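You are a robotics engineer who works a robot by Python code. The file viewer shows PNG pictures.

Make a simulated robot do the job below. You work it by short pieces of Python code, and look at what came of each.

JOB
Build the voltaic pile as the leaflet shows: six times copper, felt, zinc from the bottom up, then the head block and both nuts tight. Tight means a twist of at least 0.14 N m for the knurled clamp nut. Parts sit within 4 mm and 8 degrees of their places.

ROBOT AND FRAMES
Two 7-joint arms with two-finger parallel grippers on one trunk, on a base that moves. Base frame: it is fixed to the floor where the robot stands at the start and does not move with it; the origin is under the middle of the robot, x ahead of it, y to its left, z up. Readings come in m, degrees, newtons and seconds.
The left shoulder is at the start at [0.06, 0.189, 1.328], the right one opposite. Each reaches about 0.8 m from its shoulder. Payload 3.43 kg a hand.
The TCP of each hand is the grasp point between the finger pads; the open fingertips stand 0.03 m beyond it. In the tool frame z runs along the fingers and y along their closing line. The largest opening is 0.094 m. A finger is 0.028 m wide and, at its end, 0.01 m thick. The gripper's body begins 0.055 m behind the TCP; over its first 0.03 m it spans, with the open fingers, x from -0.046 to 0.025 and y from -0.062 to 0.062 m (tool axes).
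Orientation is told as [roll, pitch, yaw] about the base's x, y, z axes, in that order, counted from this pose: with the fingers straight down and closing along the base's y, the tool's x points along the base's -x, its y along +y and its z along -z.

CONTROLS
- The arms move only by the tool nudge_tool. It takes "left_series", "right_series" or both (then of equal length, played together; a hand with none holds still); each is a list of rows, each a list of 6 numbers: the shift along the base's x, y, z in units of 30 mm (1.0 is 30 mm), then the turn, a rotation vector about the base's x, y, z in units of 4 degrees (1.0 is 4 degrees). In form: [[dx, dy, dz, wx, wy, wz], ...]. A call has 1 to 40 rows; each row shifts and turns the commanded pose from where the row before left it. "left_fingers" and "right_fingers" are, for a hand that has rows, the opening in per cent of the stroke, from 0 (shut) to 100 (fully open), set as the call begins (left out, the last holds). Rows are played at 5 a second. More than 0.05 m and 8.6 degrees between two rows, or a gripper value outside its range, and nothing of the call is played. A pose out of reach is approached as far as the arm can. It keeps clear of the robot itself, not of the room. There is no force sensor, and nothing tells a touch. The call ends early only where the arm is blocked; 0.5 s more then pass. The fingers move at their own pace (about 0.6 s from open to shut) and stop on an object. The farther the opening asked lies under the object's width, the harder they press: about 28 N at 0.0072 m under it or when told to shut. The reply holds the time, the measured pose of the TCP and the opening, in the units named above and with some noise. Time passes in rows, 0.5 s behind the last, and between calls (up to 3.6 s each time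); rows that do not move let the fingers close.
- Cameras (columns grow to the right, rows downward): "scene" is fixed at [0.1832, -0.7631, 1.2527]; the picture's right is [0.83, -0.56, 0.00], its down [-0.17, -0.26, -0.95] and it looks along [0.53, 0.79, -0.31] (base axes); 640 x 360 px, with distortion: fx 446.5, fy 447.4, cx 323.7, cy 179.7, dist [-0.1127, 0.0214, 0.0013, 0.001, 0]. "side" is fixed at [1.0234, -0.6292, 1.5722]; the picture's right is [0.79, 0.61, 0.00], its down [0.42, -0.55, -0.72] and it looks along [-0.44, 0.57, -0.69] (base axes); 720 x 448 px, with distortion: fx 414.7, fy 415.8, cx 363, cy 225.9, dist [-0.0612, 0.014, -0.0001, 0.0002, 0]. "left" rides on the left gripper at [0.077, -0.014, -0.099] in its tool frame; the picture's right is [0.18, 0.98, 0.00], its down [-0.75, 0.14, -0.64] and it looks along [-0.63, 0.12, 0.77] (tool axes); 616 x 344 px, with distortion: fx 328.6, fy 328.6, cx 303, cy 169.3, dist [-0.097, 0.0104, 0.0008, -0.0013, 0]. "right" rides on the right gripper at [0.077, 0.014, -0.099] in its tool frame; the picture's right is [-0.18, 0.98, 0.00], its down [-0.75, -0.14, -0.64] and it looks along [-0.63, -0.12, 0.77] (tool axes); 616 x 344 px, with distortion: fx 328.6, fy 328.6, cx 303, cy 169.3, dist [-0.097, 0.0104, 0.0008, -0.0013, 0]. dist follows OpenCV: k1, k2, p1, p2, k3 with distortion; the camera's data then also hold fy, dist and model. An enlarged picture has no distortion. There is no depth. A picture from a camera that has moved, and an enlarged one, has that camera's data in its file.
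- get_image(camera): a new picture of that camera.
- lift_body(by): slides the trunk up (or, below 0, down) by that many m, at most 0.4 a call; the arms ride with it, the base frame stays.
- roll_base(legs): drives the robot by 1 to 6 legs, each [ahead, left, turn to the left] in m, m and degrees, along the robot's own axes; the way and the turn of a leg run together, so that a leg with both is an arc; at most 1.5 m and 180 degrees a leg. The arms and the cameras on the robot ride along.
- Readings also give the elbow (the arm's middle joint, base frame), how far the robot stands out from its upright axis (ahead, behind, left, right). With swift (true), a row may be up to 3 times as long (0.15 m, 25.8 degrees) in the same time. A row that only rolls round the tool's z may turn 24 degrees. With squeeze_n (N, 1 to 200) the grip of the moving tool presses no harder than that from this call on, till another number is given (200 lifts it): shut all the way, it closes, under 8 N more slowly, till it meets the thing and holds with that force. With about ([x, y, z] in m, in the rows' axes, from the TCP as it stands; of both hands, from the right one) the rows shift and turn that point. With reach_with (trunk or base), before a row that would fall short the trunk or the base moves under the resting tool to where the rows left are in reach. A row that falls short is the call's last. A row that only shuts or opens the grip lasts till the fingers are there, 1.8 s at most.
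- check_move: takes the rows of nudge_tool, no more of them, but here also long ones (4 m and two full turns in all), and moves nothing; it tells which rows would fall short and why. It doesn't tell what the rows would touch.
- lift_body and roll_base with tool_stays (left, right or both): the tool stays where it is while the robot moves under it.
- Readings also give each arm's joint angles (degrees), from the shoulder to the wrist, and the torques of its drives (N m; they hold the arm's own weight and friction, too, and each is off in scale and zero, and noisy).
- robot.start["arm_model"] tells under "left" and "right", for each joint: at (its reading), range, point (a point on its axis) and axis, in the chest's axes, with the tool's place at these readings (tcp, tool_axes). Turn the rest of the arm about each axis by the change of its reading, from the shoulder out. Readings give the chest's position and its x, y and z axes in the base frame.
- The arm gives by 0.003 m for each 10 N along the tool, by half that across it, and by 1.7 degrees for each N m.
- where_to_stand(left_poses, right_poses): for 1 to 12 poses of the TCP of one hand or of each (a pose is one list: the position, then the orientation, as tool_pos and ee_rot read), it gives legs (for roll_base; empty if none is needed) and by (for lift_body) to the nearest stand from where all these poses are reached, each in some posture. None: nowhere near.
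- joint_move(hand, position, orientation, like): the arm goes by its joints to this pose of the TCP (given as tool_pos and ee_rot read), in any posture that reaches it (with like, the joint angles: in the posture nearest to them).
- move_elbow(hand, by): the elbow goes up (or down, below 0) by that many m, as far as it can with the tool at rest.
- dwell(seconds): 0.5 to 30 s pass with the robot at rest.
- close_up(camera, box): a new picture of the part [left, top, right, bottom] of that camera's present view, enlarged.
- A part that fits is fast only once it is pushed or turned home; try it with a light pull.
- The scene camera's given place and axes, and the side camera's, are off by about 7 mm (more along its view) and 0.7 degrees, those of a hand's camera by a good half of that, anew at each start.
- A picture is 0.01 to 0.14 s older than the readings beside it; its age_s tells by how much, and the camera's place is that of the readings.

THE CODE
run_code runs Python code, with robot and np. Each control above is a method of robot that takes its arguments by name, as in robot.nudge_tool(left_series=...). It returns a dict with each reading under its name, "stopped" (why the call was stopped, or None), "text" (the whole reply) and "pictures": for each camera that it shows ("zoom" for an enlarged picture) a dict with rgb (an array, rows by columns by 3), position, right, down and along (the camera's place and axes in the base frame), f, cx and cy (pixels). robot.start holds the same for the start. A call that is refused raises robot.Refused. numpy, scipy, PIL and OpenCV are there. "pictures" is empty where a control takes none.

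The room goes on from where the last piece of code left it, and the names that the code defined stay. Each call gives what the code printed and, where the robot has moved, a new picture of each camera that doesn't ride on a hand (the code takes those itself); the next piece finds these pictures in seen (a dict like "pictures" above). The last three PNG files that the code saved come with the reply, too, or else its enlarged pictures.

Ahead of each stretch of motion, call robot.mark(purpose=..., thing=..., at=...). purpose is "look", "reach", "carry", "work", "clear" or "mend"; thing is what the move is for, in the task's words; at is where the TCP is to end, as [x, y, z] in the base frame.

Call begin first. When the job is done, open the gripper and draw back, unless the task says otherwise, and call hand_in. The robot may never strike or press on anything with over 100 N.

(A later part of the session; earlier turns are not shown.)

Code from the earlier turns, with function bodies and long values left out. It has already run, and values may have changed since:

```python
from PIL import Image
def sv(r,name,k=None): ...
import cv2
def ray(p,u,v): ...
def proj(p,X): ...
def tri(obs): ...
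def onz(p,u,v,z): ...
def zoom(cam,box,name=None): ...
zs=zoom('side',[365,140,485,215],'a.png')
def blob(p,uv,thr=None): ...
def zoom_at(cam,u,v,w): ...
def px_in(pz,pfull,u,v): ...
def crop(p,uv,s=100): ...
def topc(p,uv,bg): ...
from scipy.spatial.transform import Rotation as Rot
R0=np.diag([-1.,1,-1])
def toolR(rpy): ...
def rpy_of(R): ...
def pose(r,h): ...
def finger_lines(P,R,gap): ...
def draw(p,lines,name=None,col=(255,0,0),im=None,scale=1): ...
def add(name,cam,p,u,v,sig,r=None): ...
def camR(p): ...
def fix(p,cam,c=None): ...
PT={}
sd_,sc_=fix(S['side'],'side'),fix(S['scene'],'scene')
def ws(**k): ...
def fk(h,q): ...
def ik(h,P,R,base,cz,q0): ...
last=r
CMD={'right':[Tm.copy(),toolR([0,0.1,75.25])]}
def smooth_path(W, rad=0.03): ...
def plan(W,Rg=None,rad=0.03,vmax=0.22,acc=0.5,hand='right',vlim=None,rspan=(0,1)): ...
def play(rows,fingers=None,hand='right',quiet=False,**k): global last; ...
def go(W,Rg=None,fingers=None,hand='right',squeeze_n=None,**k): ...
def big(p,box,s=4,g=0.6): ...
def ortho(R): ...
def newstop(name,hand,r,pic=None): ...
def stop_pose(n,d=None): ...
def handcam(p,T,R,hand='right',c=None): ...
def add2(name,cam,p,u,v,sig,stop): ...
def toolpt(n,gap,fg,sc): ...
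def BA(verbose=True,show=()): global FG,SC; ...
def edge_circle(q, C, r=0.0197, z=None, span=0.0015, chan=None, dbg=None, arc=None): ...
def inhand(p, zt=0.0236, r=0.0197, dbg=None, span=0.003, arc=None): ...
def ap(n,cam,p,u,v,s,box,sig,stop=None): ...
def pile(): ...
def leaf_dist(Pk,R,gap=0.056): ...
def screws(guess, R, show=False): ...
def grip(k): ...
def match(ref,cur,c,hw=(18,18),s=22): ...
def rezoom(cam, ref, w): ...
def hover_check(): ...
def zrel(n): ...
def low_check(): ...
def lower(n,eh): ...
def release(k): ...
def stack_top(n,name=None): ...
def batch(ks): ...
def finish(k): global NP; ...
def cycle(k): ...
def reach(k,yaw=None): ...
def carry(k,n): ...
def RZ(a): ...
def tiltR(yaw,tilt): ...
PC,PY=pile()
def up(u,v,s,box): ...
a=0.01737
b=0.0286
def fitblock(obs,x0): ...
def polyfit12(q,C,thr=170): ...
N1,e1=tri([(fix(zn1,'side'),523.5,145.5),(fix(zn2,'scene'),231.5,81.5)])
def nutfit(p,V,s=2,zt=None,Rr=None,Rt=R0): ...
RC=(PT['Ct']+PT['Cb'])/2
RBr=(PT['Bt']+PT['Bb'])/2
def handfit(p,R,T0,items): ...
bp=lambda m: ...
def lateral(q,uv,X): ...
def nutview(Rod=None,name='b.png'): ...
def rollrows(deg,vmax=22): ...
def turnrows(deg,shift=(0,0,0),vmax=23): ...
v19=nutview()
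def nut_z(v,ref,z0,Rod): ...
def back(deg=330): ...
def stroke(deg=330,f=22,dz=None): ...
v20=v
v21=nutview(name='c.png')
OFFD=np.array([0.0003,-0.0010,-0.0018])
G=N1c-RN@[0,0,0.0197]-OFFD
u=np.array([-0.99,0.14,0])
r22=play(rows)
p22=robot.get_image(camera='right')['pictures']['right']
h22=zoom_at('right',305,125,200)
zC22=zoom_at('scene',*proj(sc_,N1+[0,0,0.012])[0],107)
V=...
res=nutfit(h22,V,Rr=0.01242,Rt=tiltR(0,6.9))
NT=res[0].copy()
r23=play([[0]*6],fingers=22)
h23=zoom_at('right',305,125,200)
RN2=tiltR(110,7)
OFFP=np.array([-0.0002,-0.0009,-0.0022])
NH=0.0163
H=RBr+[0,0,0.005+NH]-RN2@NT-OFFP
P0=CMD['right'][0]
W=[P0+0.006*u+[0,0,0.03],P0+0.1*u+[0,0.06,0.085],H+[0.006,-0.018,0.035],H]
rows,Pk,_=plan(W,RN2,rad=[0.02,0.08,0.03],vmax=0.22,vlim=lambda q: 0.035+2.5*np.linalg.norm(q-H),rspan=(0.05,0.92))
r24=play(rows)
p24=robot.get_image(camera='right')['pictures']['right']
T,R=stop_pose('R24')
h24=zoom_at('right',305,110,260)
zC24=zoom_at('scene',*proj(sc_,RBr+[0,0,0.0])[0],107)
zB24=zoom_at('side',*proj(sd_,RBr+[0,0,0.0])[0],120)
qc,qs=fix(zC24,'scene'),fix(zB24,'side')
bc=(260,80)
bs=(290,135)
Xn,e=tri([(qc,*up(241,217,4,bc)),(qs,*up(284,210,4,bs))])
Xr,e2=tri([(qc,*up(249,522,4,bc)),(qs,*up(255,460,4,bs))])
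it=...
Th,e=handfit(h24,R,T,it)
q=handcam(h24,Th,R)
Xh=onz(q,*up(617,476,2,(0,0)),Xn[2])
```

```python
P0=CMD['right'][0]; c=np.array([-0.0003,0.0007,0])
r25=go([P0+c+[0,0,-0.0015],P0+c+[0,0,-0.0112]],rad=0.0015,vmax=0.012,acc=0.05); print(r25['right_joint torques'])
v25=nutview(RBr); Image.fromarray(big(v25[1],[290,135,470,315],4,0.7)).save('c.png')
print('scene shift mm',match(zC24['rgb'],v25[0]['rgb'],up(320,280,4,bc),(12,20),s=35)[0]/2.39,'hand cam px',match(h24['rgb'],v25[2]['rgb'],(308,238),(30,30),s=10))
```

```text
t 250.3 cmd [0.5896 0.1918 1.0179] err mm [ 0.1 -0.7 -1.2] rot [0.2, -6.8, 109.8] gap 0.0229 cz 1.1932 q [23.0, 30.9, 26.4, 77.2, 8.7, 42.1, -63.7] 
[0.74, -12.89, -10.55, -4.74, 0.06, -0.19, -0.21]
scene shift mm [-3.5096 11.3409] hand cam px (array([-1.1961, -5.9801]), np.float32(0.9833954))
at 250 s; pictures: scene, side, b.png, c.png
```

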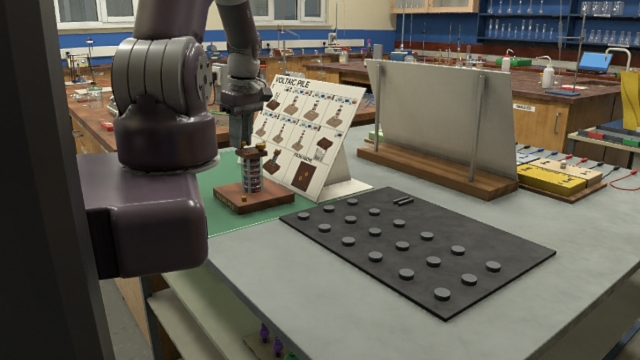

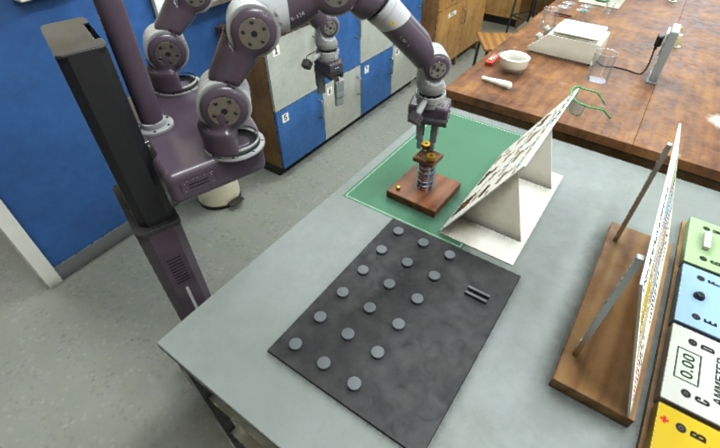

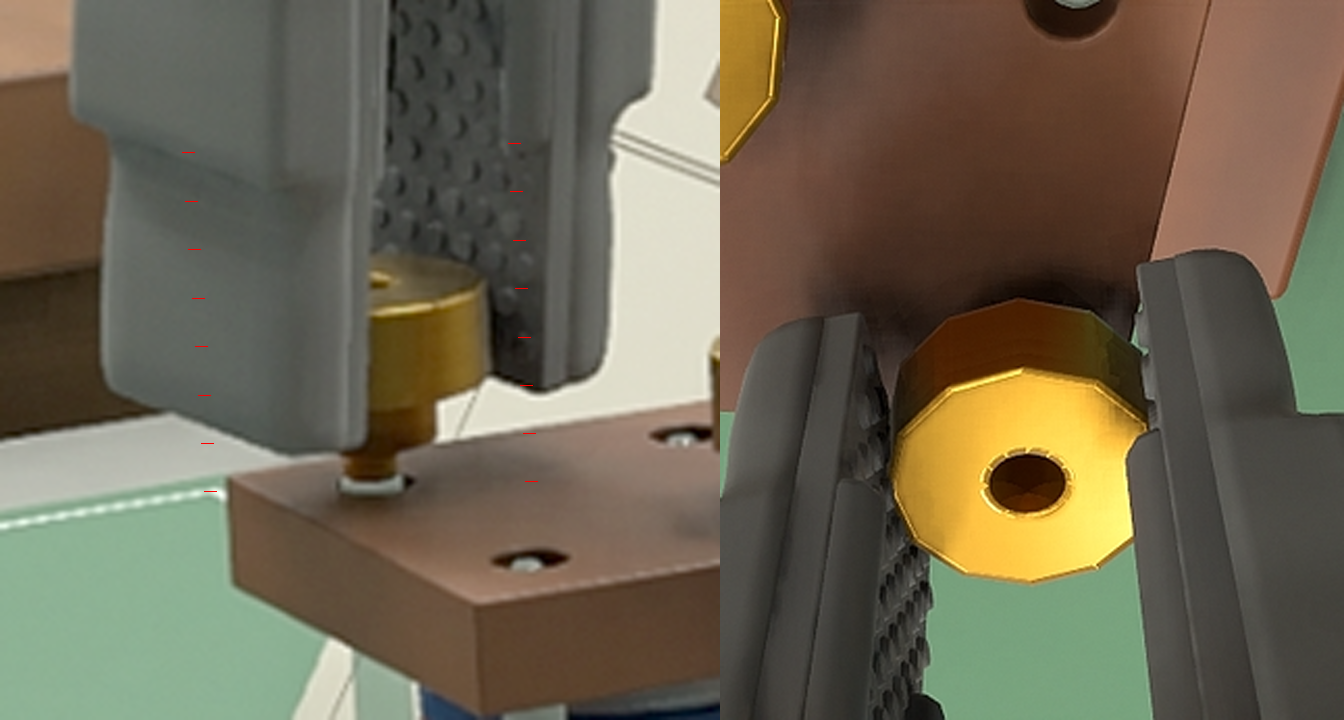

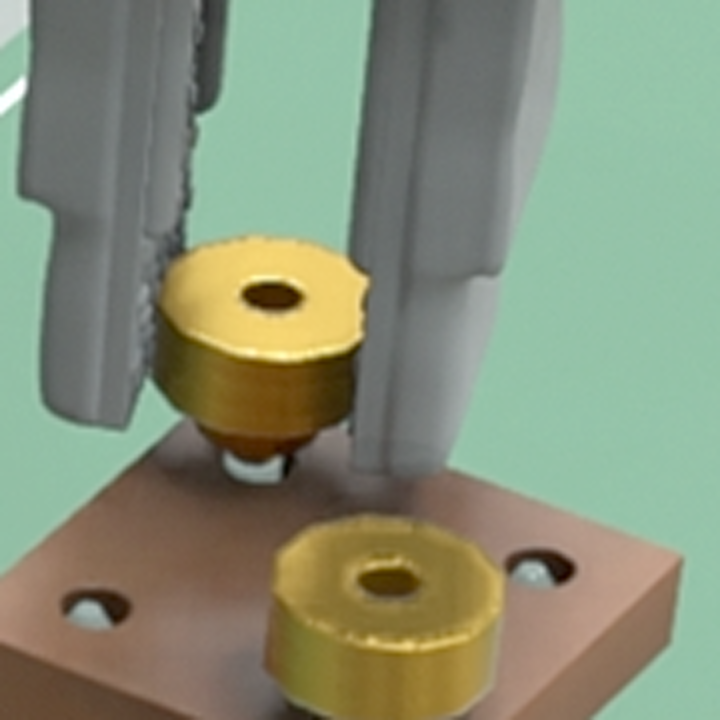

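```python
robot.mark(purpose='work',thing='second clamp nut',at=[RBr[0],RBr[1],1.012])
ax=np.array([-0.0009,0.0023,0]); n=24; w=np.ones(n); w[0]=w[-1]=0.5; w=w/w.sum()*-190; th=np.r_[0,np.cumsum(w)]
Pk=np.array([ax-RZ(t)@ax+[0,0,t/360e3] for t in th]); rows=np.hstack([np.diff(Pk,axis=0)/0.03,np.zeros((n,2)),w[:,None]/4])
print(robot.check_move(right_series=rows.tolist())['text'])
r=play(rows); print(r['right_joint torques']); v26=nutview(RBr)
```

```text
every row is in reach
t 255.5 cmd [0.5882 0.1966 1.0174] err mm [-0.3 -0.4 -2.1] rot [-0.3, -7.1, -80.1] gap 0.0229 cz 1.1971 q [18.0, 41.0, 17.8, 71.5, -5.7, 55.1, 140.9] 
[-0.75, -14.93, -10.09, -4.7, 0.38, -0.06, -0.16]
at 255 s; pictures: scene, side, b.png
```

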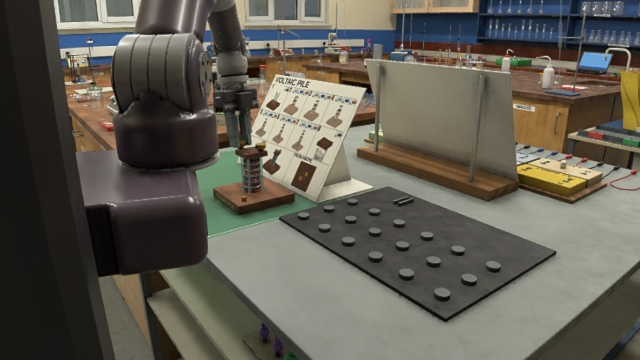

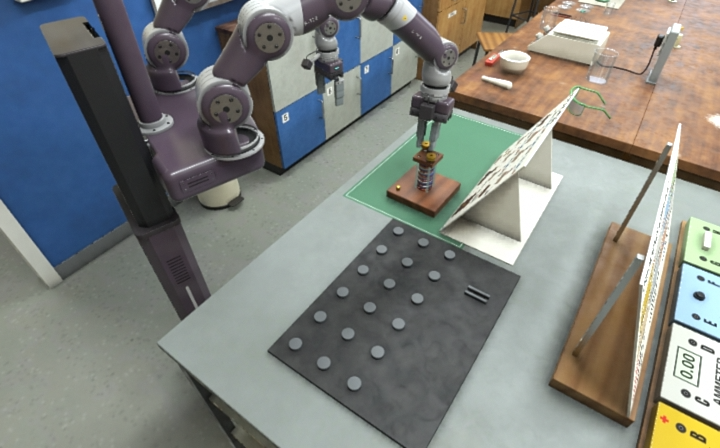

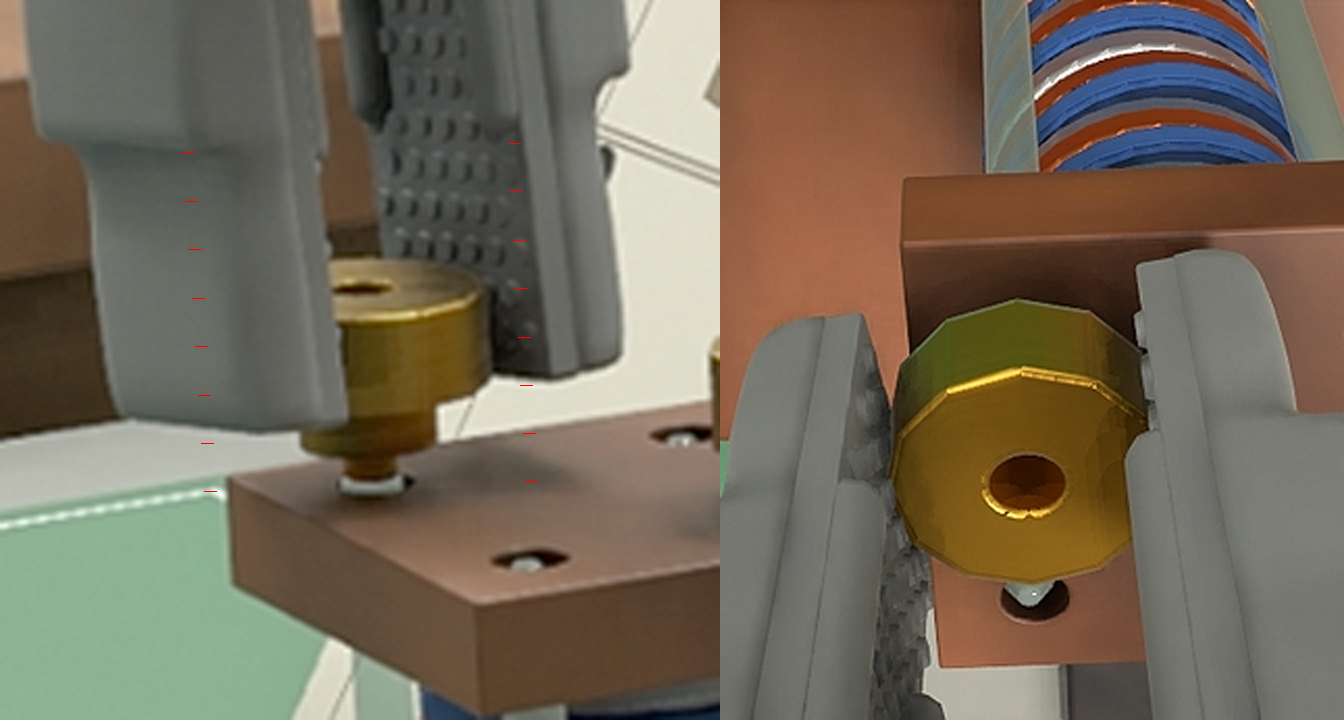

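```python
P0,Rs=CMD['right']; Pt=np.array([0.5888,0.1938,1.0172]); rv=np.degrees(Rot.from_matrix(tiltR(-80,0)@Rs.T).as_rotvec()); print(rv)
rows=[[0]*6,[*((Pt-P0)/0.06),*(rv/8)],[*((Pt-P0)/0.06),*(rv/8)]]+turnrows(300)
r=play(rows,fingers=34); print('free',r['right_joint torques'])
r=stroke(); v27=nutview(RBr); print('turn',r['right_joint torques'],r['right_joint angles'][6],r['right_finger_gap'])
for i in range(2):
    r=back(); print('free',r['right_joint torques'],r['right_joint angles'][6],r['right_finger_gap'])
    r=stroke(); v=nutview(RBr); print('turn',r['right_joint torques'],r['right_joint angles'][6],r['right_finger_gap'],nut_z(v,v27,0.9785,RBr))
v28=v
```

```text
[6.8937 1.2155 0.    ]
t 259.9 cmd [0.5888 0.1938 1.0172] err mm [-1.1 -1.6 -2.4] rot [0.1, -0.1, -139.8] gap 0.032 cz 1.1969 q [20.3, 35.6, 21.7, 76.1, 0.1, 46.6, -165.2] 
free [0.24, -13.98, -10.66, -4.72, 0.1, -0.01, -0.17]
turn [-0.59, -13.72, -9.25, -3.27, 0.3, 0.42, -0.17] 165.0 0.0239
free [0.08, -14.0, -10.35, -4.57, 0.2, -0.04, -0.14] -165.4 0.031
turn [0.35, -13.72, -10.73, -4.83, -0.04, -0.1, -0.15] 164.8 0.0229 (np.float64(0.9775969903409408), np.float32(0.9811005), array([0.0575, 0.0517]))
free [0.04, -13.85, -10.46, -4.63, 0.17, -0.11, -0.17] -165.4 0.0309
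turn [0.65, -13.96, -9.3, -3.18, 0.02, 0.42, -0.2] 164.8 0.0241 (np.float64(0.9766823397137662), np.float32(0.9582729), array([0.0457, 0.0385]))
at 280 s; pictures: scene, side, b.png
```

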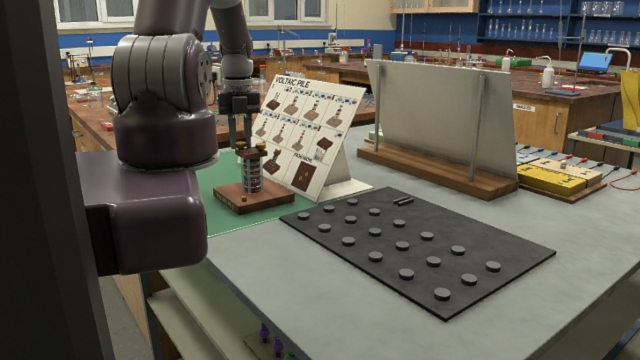

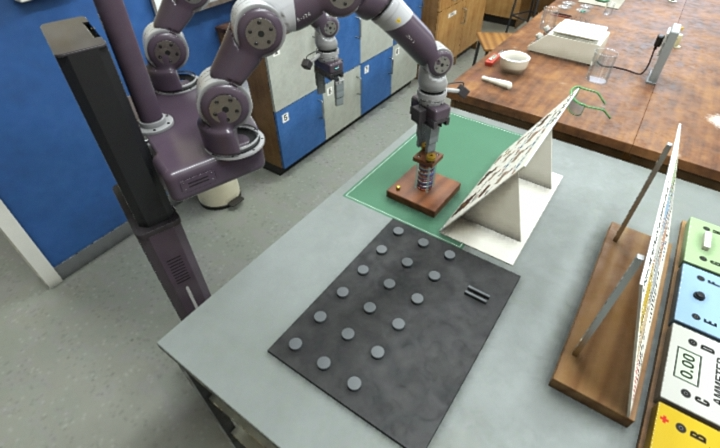

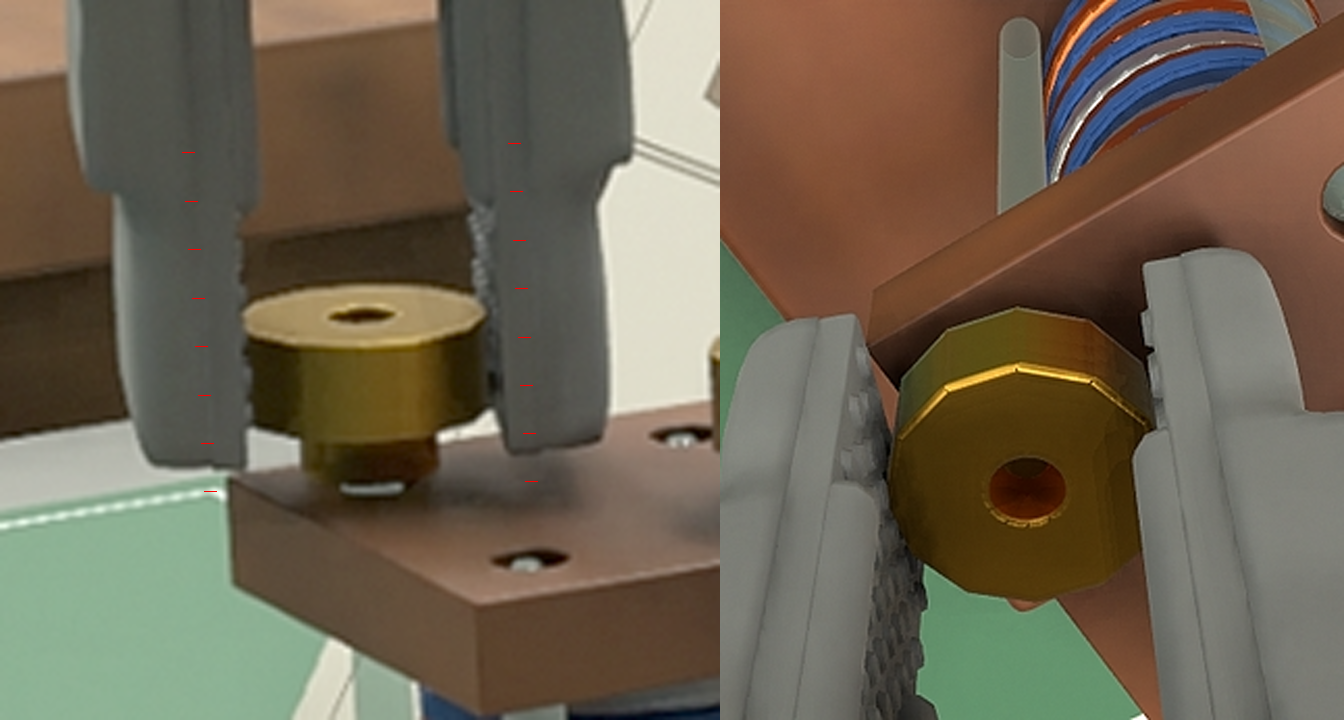

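```python
from scipy.ndimage import gaussian_filter,map_coordinates
from scipy.optimize import minimize
def nutphase(p,dbg=None):
    q=handcam(p,np.zeros(3),R0); im=p['rgb'].astype(float); g=0
    for c_ in (im[...,0],im[...,0]-im[...,2],im[...,1]-im[...,2]):
        c_=gaussian_filter(c_,1.0); g=g+np.hypot(*np.gradient(c_))
    g=np.sqrt(g)
    a=np.radians(np.r_[np.arange(-55,56,2.),np.arange(125,236,2.)]); an=np.radians(np.arange(130,231,2.))
    def P(x):
        out=[]
        for aa,dz in ((a,0),(an,-0.0096)):
            r=0.0120/np.cos((aa-np.radians(x[3])+np.pi/12)%(np.pi/6)-np.pi/12); out.append(np.stack([x[0]/1e3+r*np.cos(aa),x[1]/1e3+r*np.sin(aa),0*aa-x[2]/1e3+dz],1))
        return proj(q,np.vstack(out))
    f=lambda x:-map_coordinates(g,P(x).T[::-1],order=1).mean()
    cands=sorted(((f([x0,0,z,ph]),[x0,0,z,ph]) for x0 in np.arange(-1.5,1.6,0.3) for z in (18.5,19.5,20.5) for ph in range(0,30,3)),key=lambda t:t[0])[:6]
    s=min((minimize(f,x,method='Nelder-Mead',options=dict(initial_simplex=np.vstack([x,x+np.diag([.3,.3,.5,2])]))) for _,x in [(0,np.array(c[1],float)) for c in cands]),key=lambda s:s.fun)
    if dbg is not None:
        for w in P(s.x): dbg[int(round(w[1])),int(round(w[0]))]=(0,255,0)
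    x=s.x.copy(); x[3]=(x[3]+15)%30-15; return np.round(x,1)
print([nutphase(v[2]) for v in (v19,v20,v21,v27,v28)])
ph=nutphase(v28[2])[3]
r=back(330+ph); print('free',r['right_joint torques'],r['right_joint angles'][6],nutphase(zoom_at('right',305,110,260)))
r=stroke(228,f=17); v=nutview(RBr); print('turn',r['right_joint torques'],r['right_joint angles'][6],r['right_finger_gap'],nutphase(v[2])); v29=v
```

```text
[array([-0.5,  0.1, 18.6,  0.8]), array([-0.1,  0.1, 18.1, -6.8]), array([ 0.1,  0.4, 18. , -7.1]), array([-0.8,  0.1, 18.1,  7.1]), array([-0.7,  0. , 17.8,  8.6])]
free [-0.06, -14.08, -10.52, -4.6, 0.15, -0.05, -0.19] -172.9 [-0.6 -0.5 17.8 -0.4]
turn [1.77, -13.49, -9.36, -3.28, -0.41, 0.62, -0.16] 54.0 0.0225 [ 0.5 -0.1 19.5 -5.4]
at 289 s; pictures: scene, side, b.png
```

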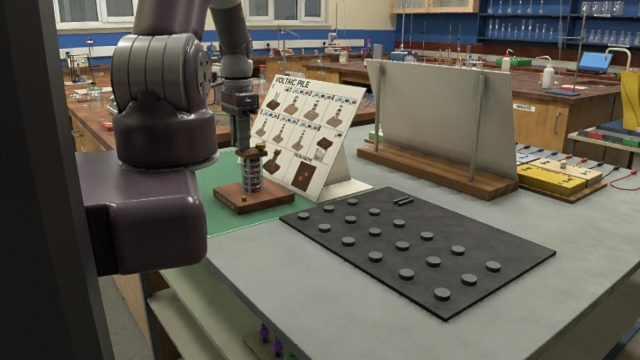

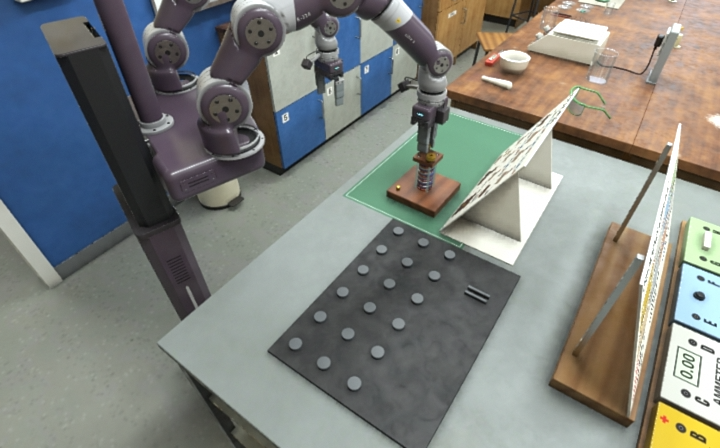

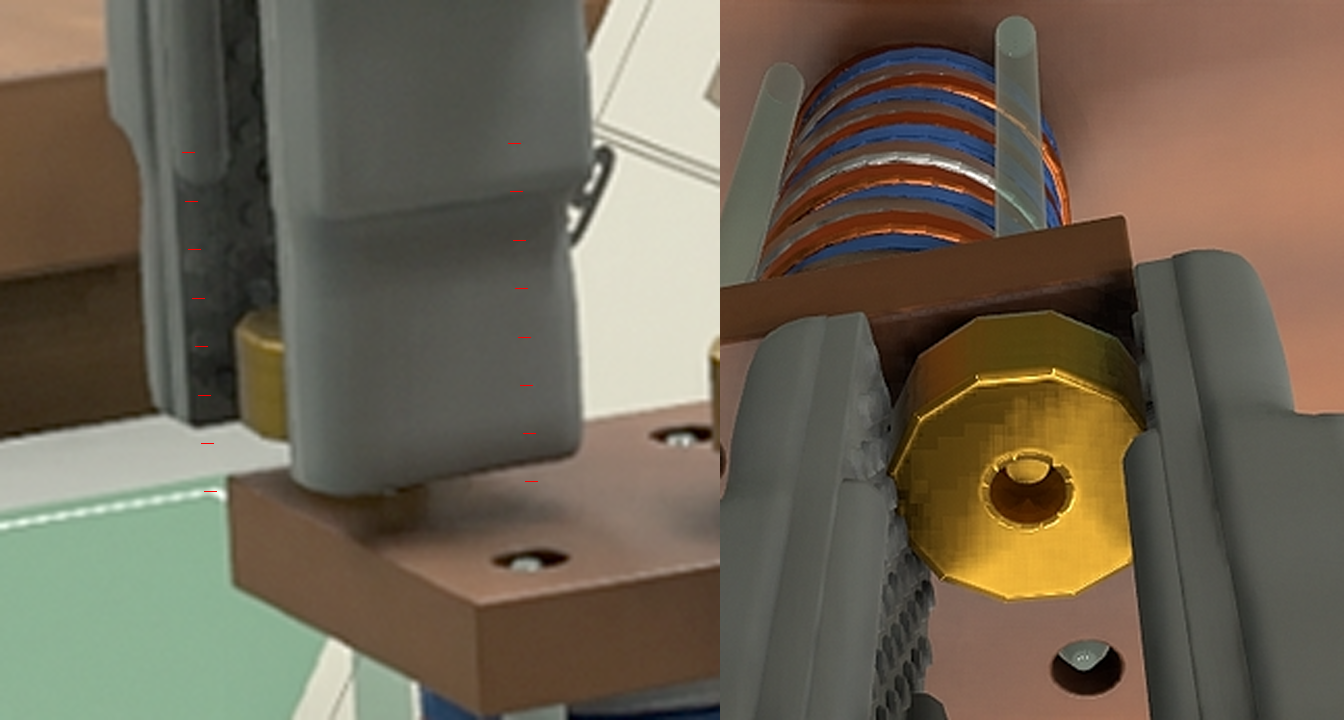

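```python
def step(deg,n=3,Rod=RBr,f=None):
    r=play([[0,0,0,0,0,-deg/n/4]]*n,fingers=f,quiet=True); h=zoom_at('right',305,110,260)
    print('yaw',r['right_ee_rot'][2],'cmd',round(rpy_of(CMD['right'][1])[2],1),'J7',r['right_joint angles'][6],'tq',r['right_joint torques'],'gap',r['right_finger_gap'],'phase',nutphase(h)); return r,h
ims=[]
for i in range(3):
    r,h=step(10); ims.append(h['rgb'][100:320,200:420])
    if r['right_joint torques'][6]>0.05: break
Image.fromarray(cv2.resize(np.hstack([v29[2]['rgb'][100:320,200:420]]+ims),None,fx=1.7,fy=1.7,interpolation=cv2.INTER_CUBIC)).save('a.png')
```

```text
yaw -9.1 cmd -9.4 J7 63.8 tq [1.74, -13.94, -9.28, -3.34, -0.29, 0.39, -0.1] gap 0.0225 phase [ 0.5 -0.1 19.5 -5.3]
yaw -19.0 cmd -19.4 J7 73.6 tq [1.81, -14.27, -10.68, -4.58, -0.2, -0.14, 0.01] gap 0.0225 phase [ 0.7 -0.1 20.1 -5. ]
yaw -28.8 cmd -29.4 J7 83.5 tq [2.06, -13.88, -9.24, -2.95, -0.16, 0.5, 0.07] gap 0.0225 phase [ 0.8 -0.2 20.2 -5.1]
at 291 s; pictures: scene, side, a.png
```

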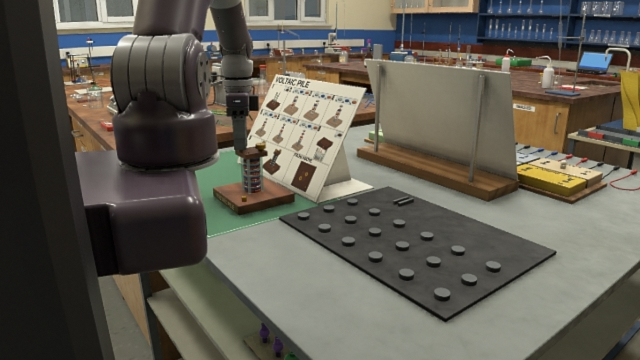

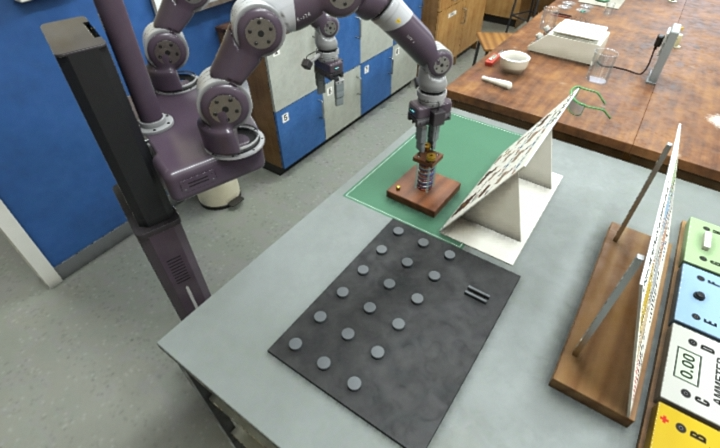

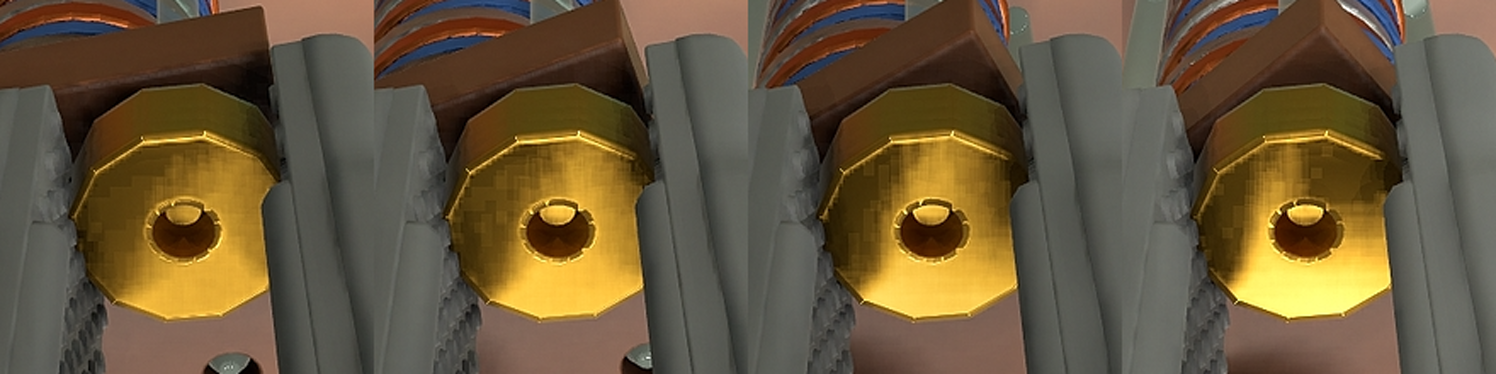

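```python
def basecheck():
    z=zoom('side',[365,140,485,215]); return [(nm,np.round(match(zs['rgb'],z['rgb'],c_,(14,14),s=10)[0],2)) for nm,c_ in (('post',(197,288)),('c2',(131,312)),('c4',(570,266)),('c3',(416,428)))]
print(basecheck())
r=robot.dwell(seconds=0.5); print(r['right_joint torques'])
robot.mark(purpose='clear',thing='second clamp nut',at=[RBr[0],RBr[1],1.012])
r=play([[0]*6],fingers=36); print(r['right_joint torques']); v30=nutview(RBr); print(nutphase(v30[2]))
```

```text
[('post', array([-0.09,  0.02])), ('c2', array([-0.1 ,  0.11])), ('c4', array([0.02, 0.17])), ('c3', array([0.47, 0.67]))]
[1.91, -13.44, -9.37, -3.37, -0.18, 0.62, 0.02]
t 293.1 cmd [0.5888 0.1938 1.0138] err mm [-0.9 -1.7 -2.9] rot [-0.1, 0.1, -29.4] gap 0.0333 cz 1.1964 q [20.3, 34.9, 24.1, 74.5, 0.0, 46.5, 84.5] 
[-0.21, -14.05, -10.39, -4.47, 0.15, 0.03, -0.17]
[ 0.4  1.  20.3 -3.4]
at 293 s; pictures: scene, side, b.png
```

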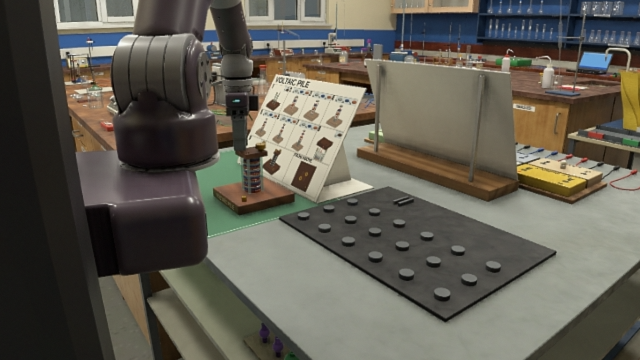

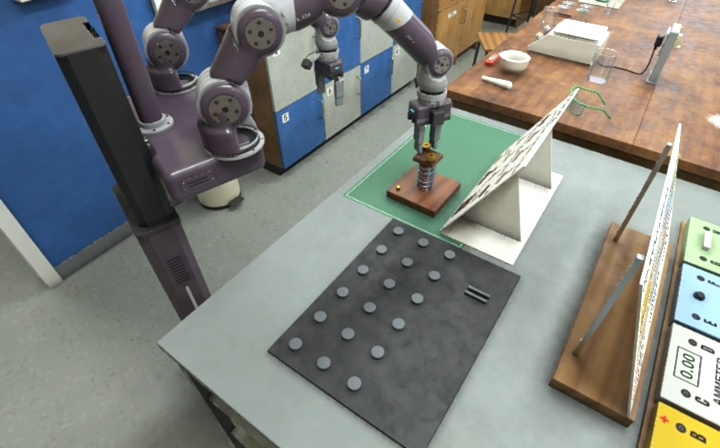

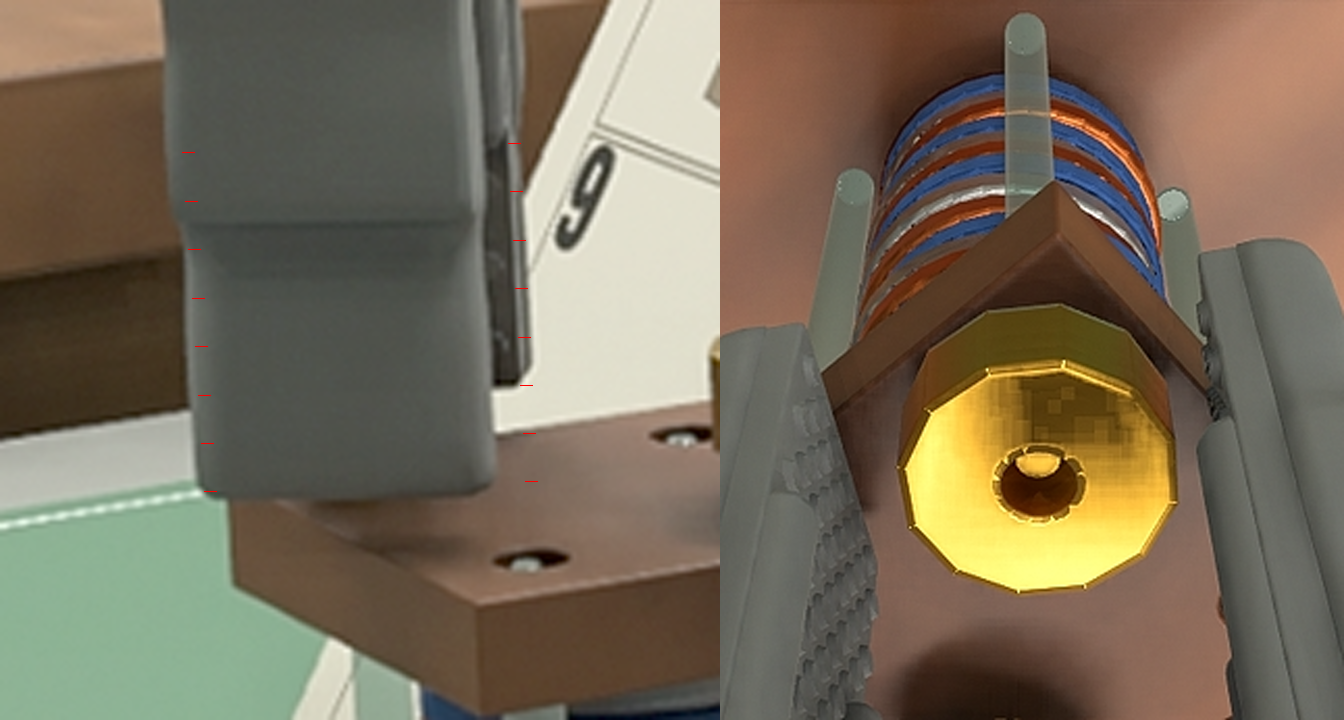

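```python
P0=CMD['right'][0]; G=np.array([RC[0]+0.0002,RC[1]+0.0017,1.0138])
rows,Pk,_=plan([P0+[0,0,0.028],G+[0,0,0.028],G],tiltR(-2.1,0),rad=0.012,vmax=0.08,acc=0.3,rspan=(0.15,0.85)); print(Pk)
robot.mark(purpose='reach',thing='first clamp nut',at=[RC[0],RC[1],1.011])
r=play(rows); v31=nutview(RC); print(r['right_joint torques'],nutphase(v31[2]))
```

```text
[[0.5888 0.1938 1.0138]
 [0.5888 0.1938 1.0194]
 [0.589  0.1936 1.0329]
 [0.5961 0.187  1.0417]
 [0.6065 0.1772 1.0418]
 [0.617  0.1674 1.0417]
 [0.6241 0.1608 1.0329]
 [0.6243 0.1606 1.0193]
 [0.6243 0.1606 1.0138]]
t 295.0 cmd [0.6243 0.1606 1.0138] err mm [-0.4 -1.8 -2.4] rot [0.2, 0.1, -2.1] gap 0.0333 cz 1.1964 q [26.4, 33.8, 24.7, 75.6, 0.2, 45.6, 50.8] 
[-0.01, -14.74, -10.33, -4.35, 0.09, -0.09, -0.15] [-0.3  0.2 18.8  0.6]
at 295 s; pictures: scene, side, b.png
```

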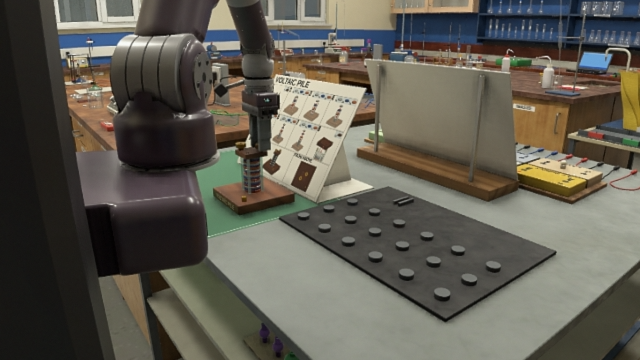

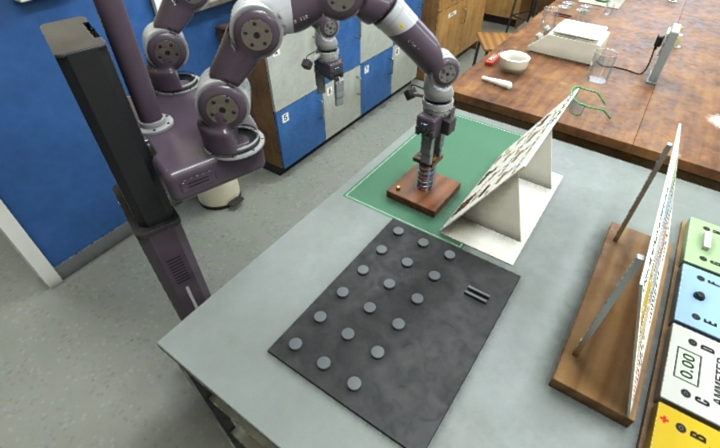

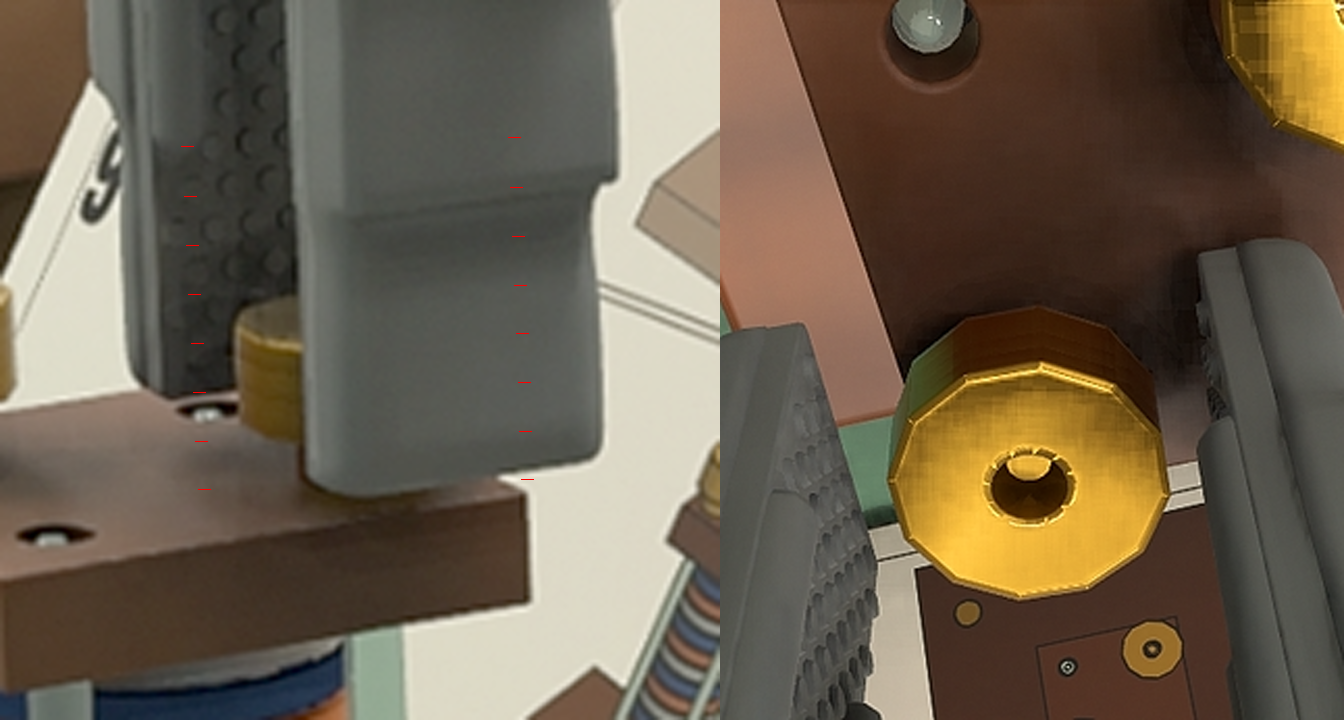

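```python
robot.mark(purpose='work',thing='first clamp nut',at=[RC[0],RC[1],1.011])
r=play([[0]*6]+[[0,0,0,0,0,-0.5]]*2,fingers=17,quiet=True); print(r['right_ee_rot'],r['right_joint torques'],r['right_finger_gap'],nutphase(zoom_at('right',305,110,260)))
for i in range(5):
    if r['right_joint torques'][6]>0.04: break
    r,h=step(7)
print(basecheck()); v32=nutview(RC)
```

```text
[-0.1, 0.2, -5.7] [0.5, -13.82, -10.68, -4.61, 0.24, -0.17, 0.1] 0.0233 [-0.3 -0.  18.9  0.7]
[('post', array([-0.1 , -0.04])), ('c2', array([-0.08,  0.03])), ('c4', array([0.01, 0.19])), ('c3', array([0.5 , 0.83]))]
at 296 s; pictures: scene, side, b.png
```

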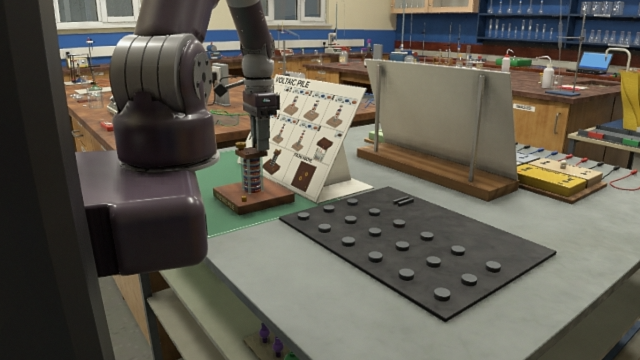

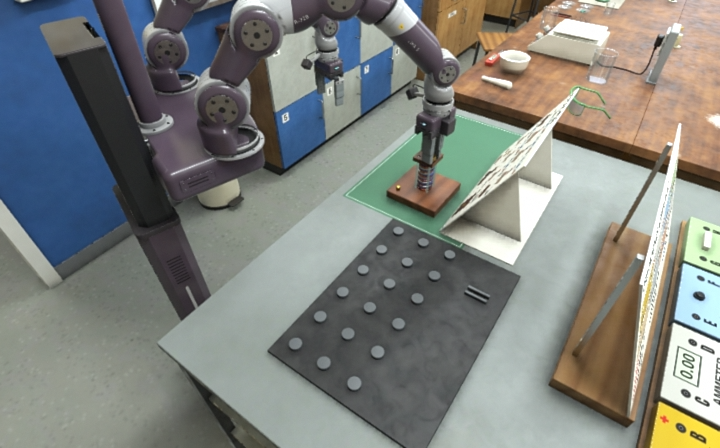

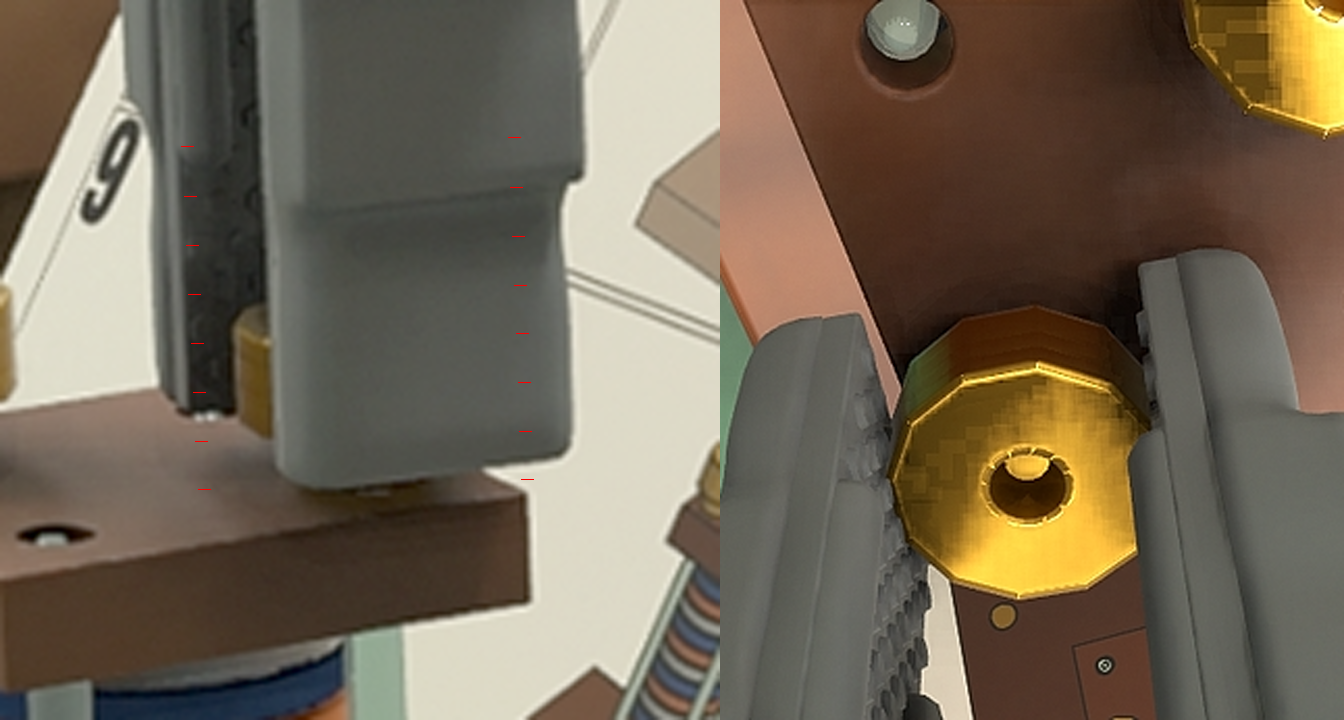

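```python
P0=CMD['right'][0]; E=np.array([0.53,0.02,1.10])
robot.mark(purpose='clear',thing='voltaic pile',at=E.tolist())
play([[0]*6],fingers=45,quiet=True); print('nut after release',nutphase(zoom_at('right',305,110,260)),last['right_joint torques'][6])
rows,Pk,_=plan([P0+[0,0,0.07],E],rad=0.04,vmax=0.2); print(robot.check_move(right_series=rows.tolist())['text'])
play(rows)
zf=zoom_at('scene',*proj(sc_,[PC[0],PC[1],0.93])[0],120); zg=zoom_at('side',*proj(sd_,[PC[0],PC[1],0.925])[0],130)
Image.fromarray(big(zf,[200,0,440,358],3,0.7)).save('a.png'); Image.fromarray(big(zg,[130,20,590,450],2,0.8)).save('b.png'); print(basecheck())
```

```text
nut after release [-0.3  0.2 18.4  1.3] -0.16
every row is in reach
t 299.4 cmd [0.53 0.02 1.1 ] err mm [-1.3 -0.6 -2.2] rot [0.0, -0.4, -6.3] gap 0.0425 cz 1.1963 q [30.2, -4.8, 30.8, 112.1, -0.3, 41.6, 51.5] 
[('post', array([-0.09,  0.03])), ('c2', array([-0.08, -0.  ])), ('c4', array([0.03, 0.2 ])), ('c3', array([0.23, 0.62]))]
at 299 s; pictures: scene, side, a.png, b.png
```

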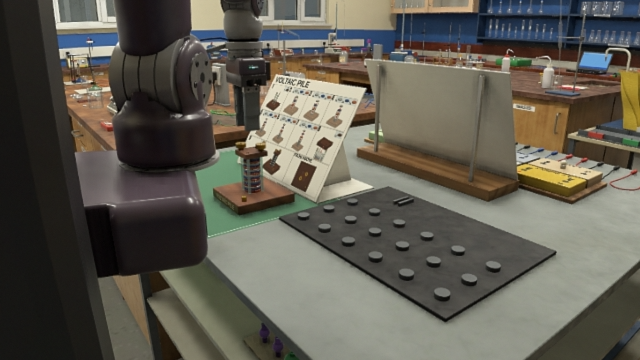

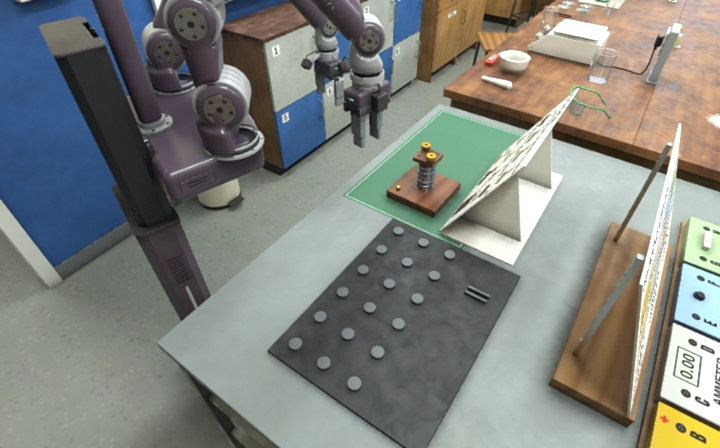

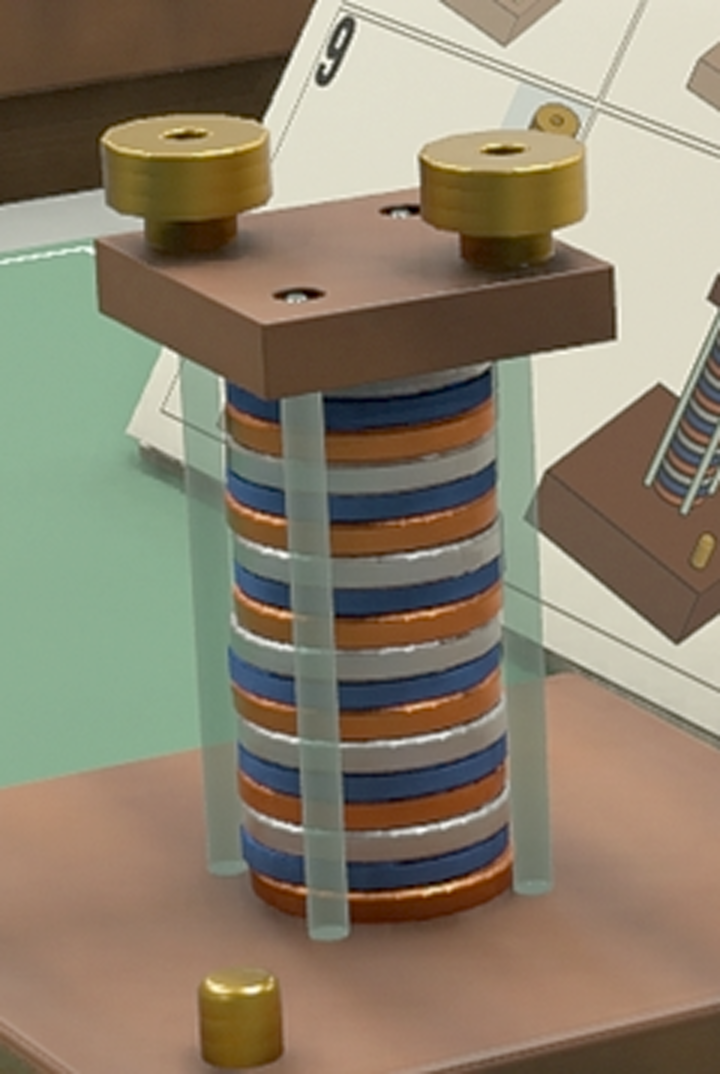

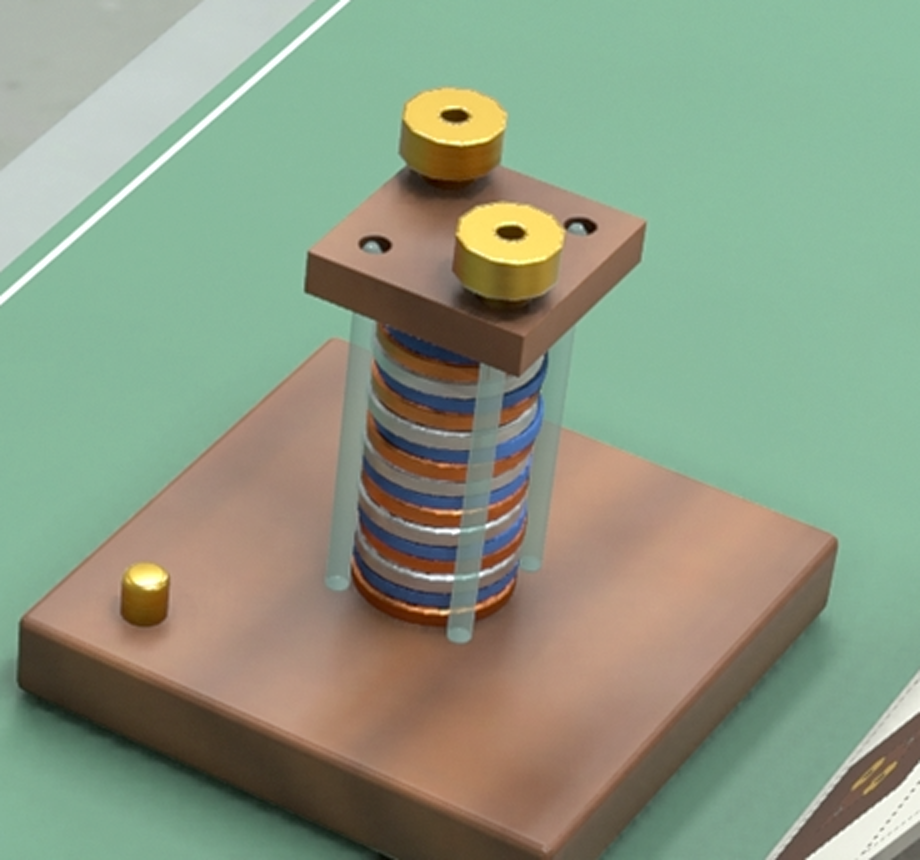

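Request:
hand_in()

```text
Handed in.
```

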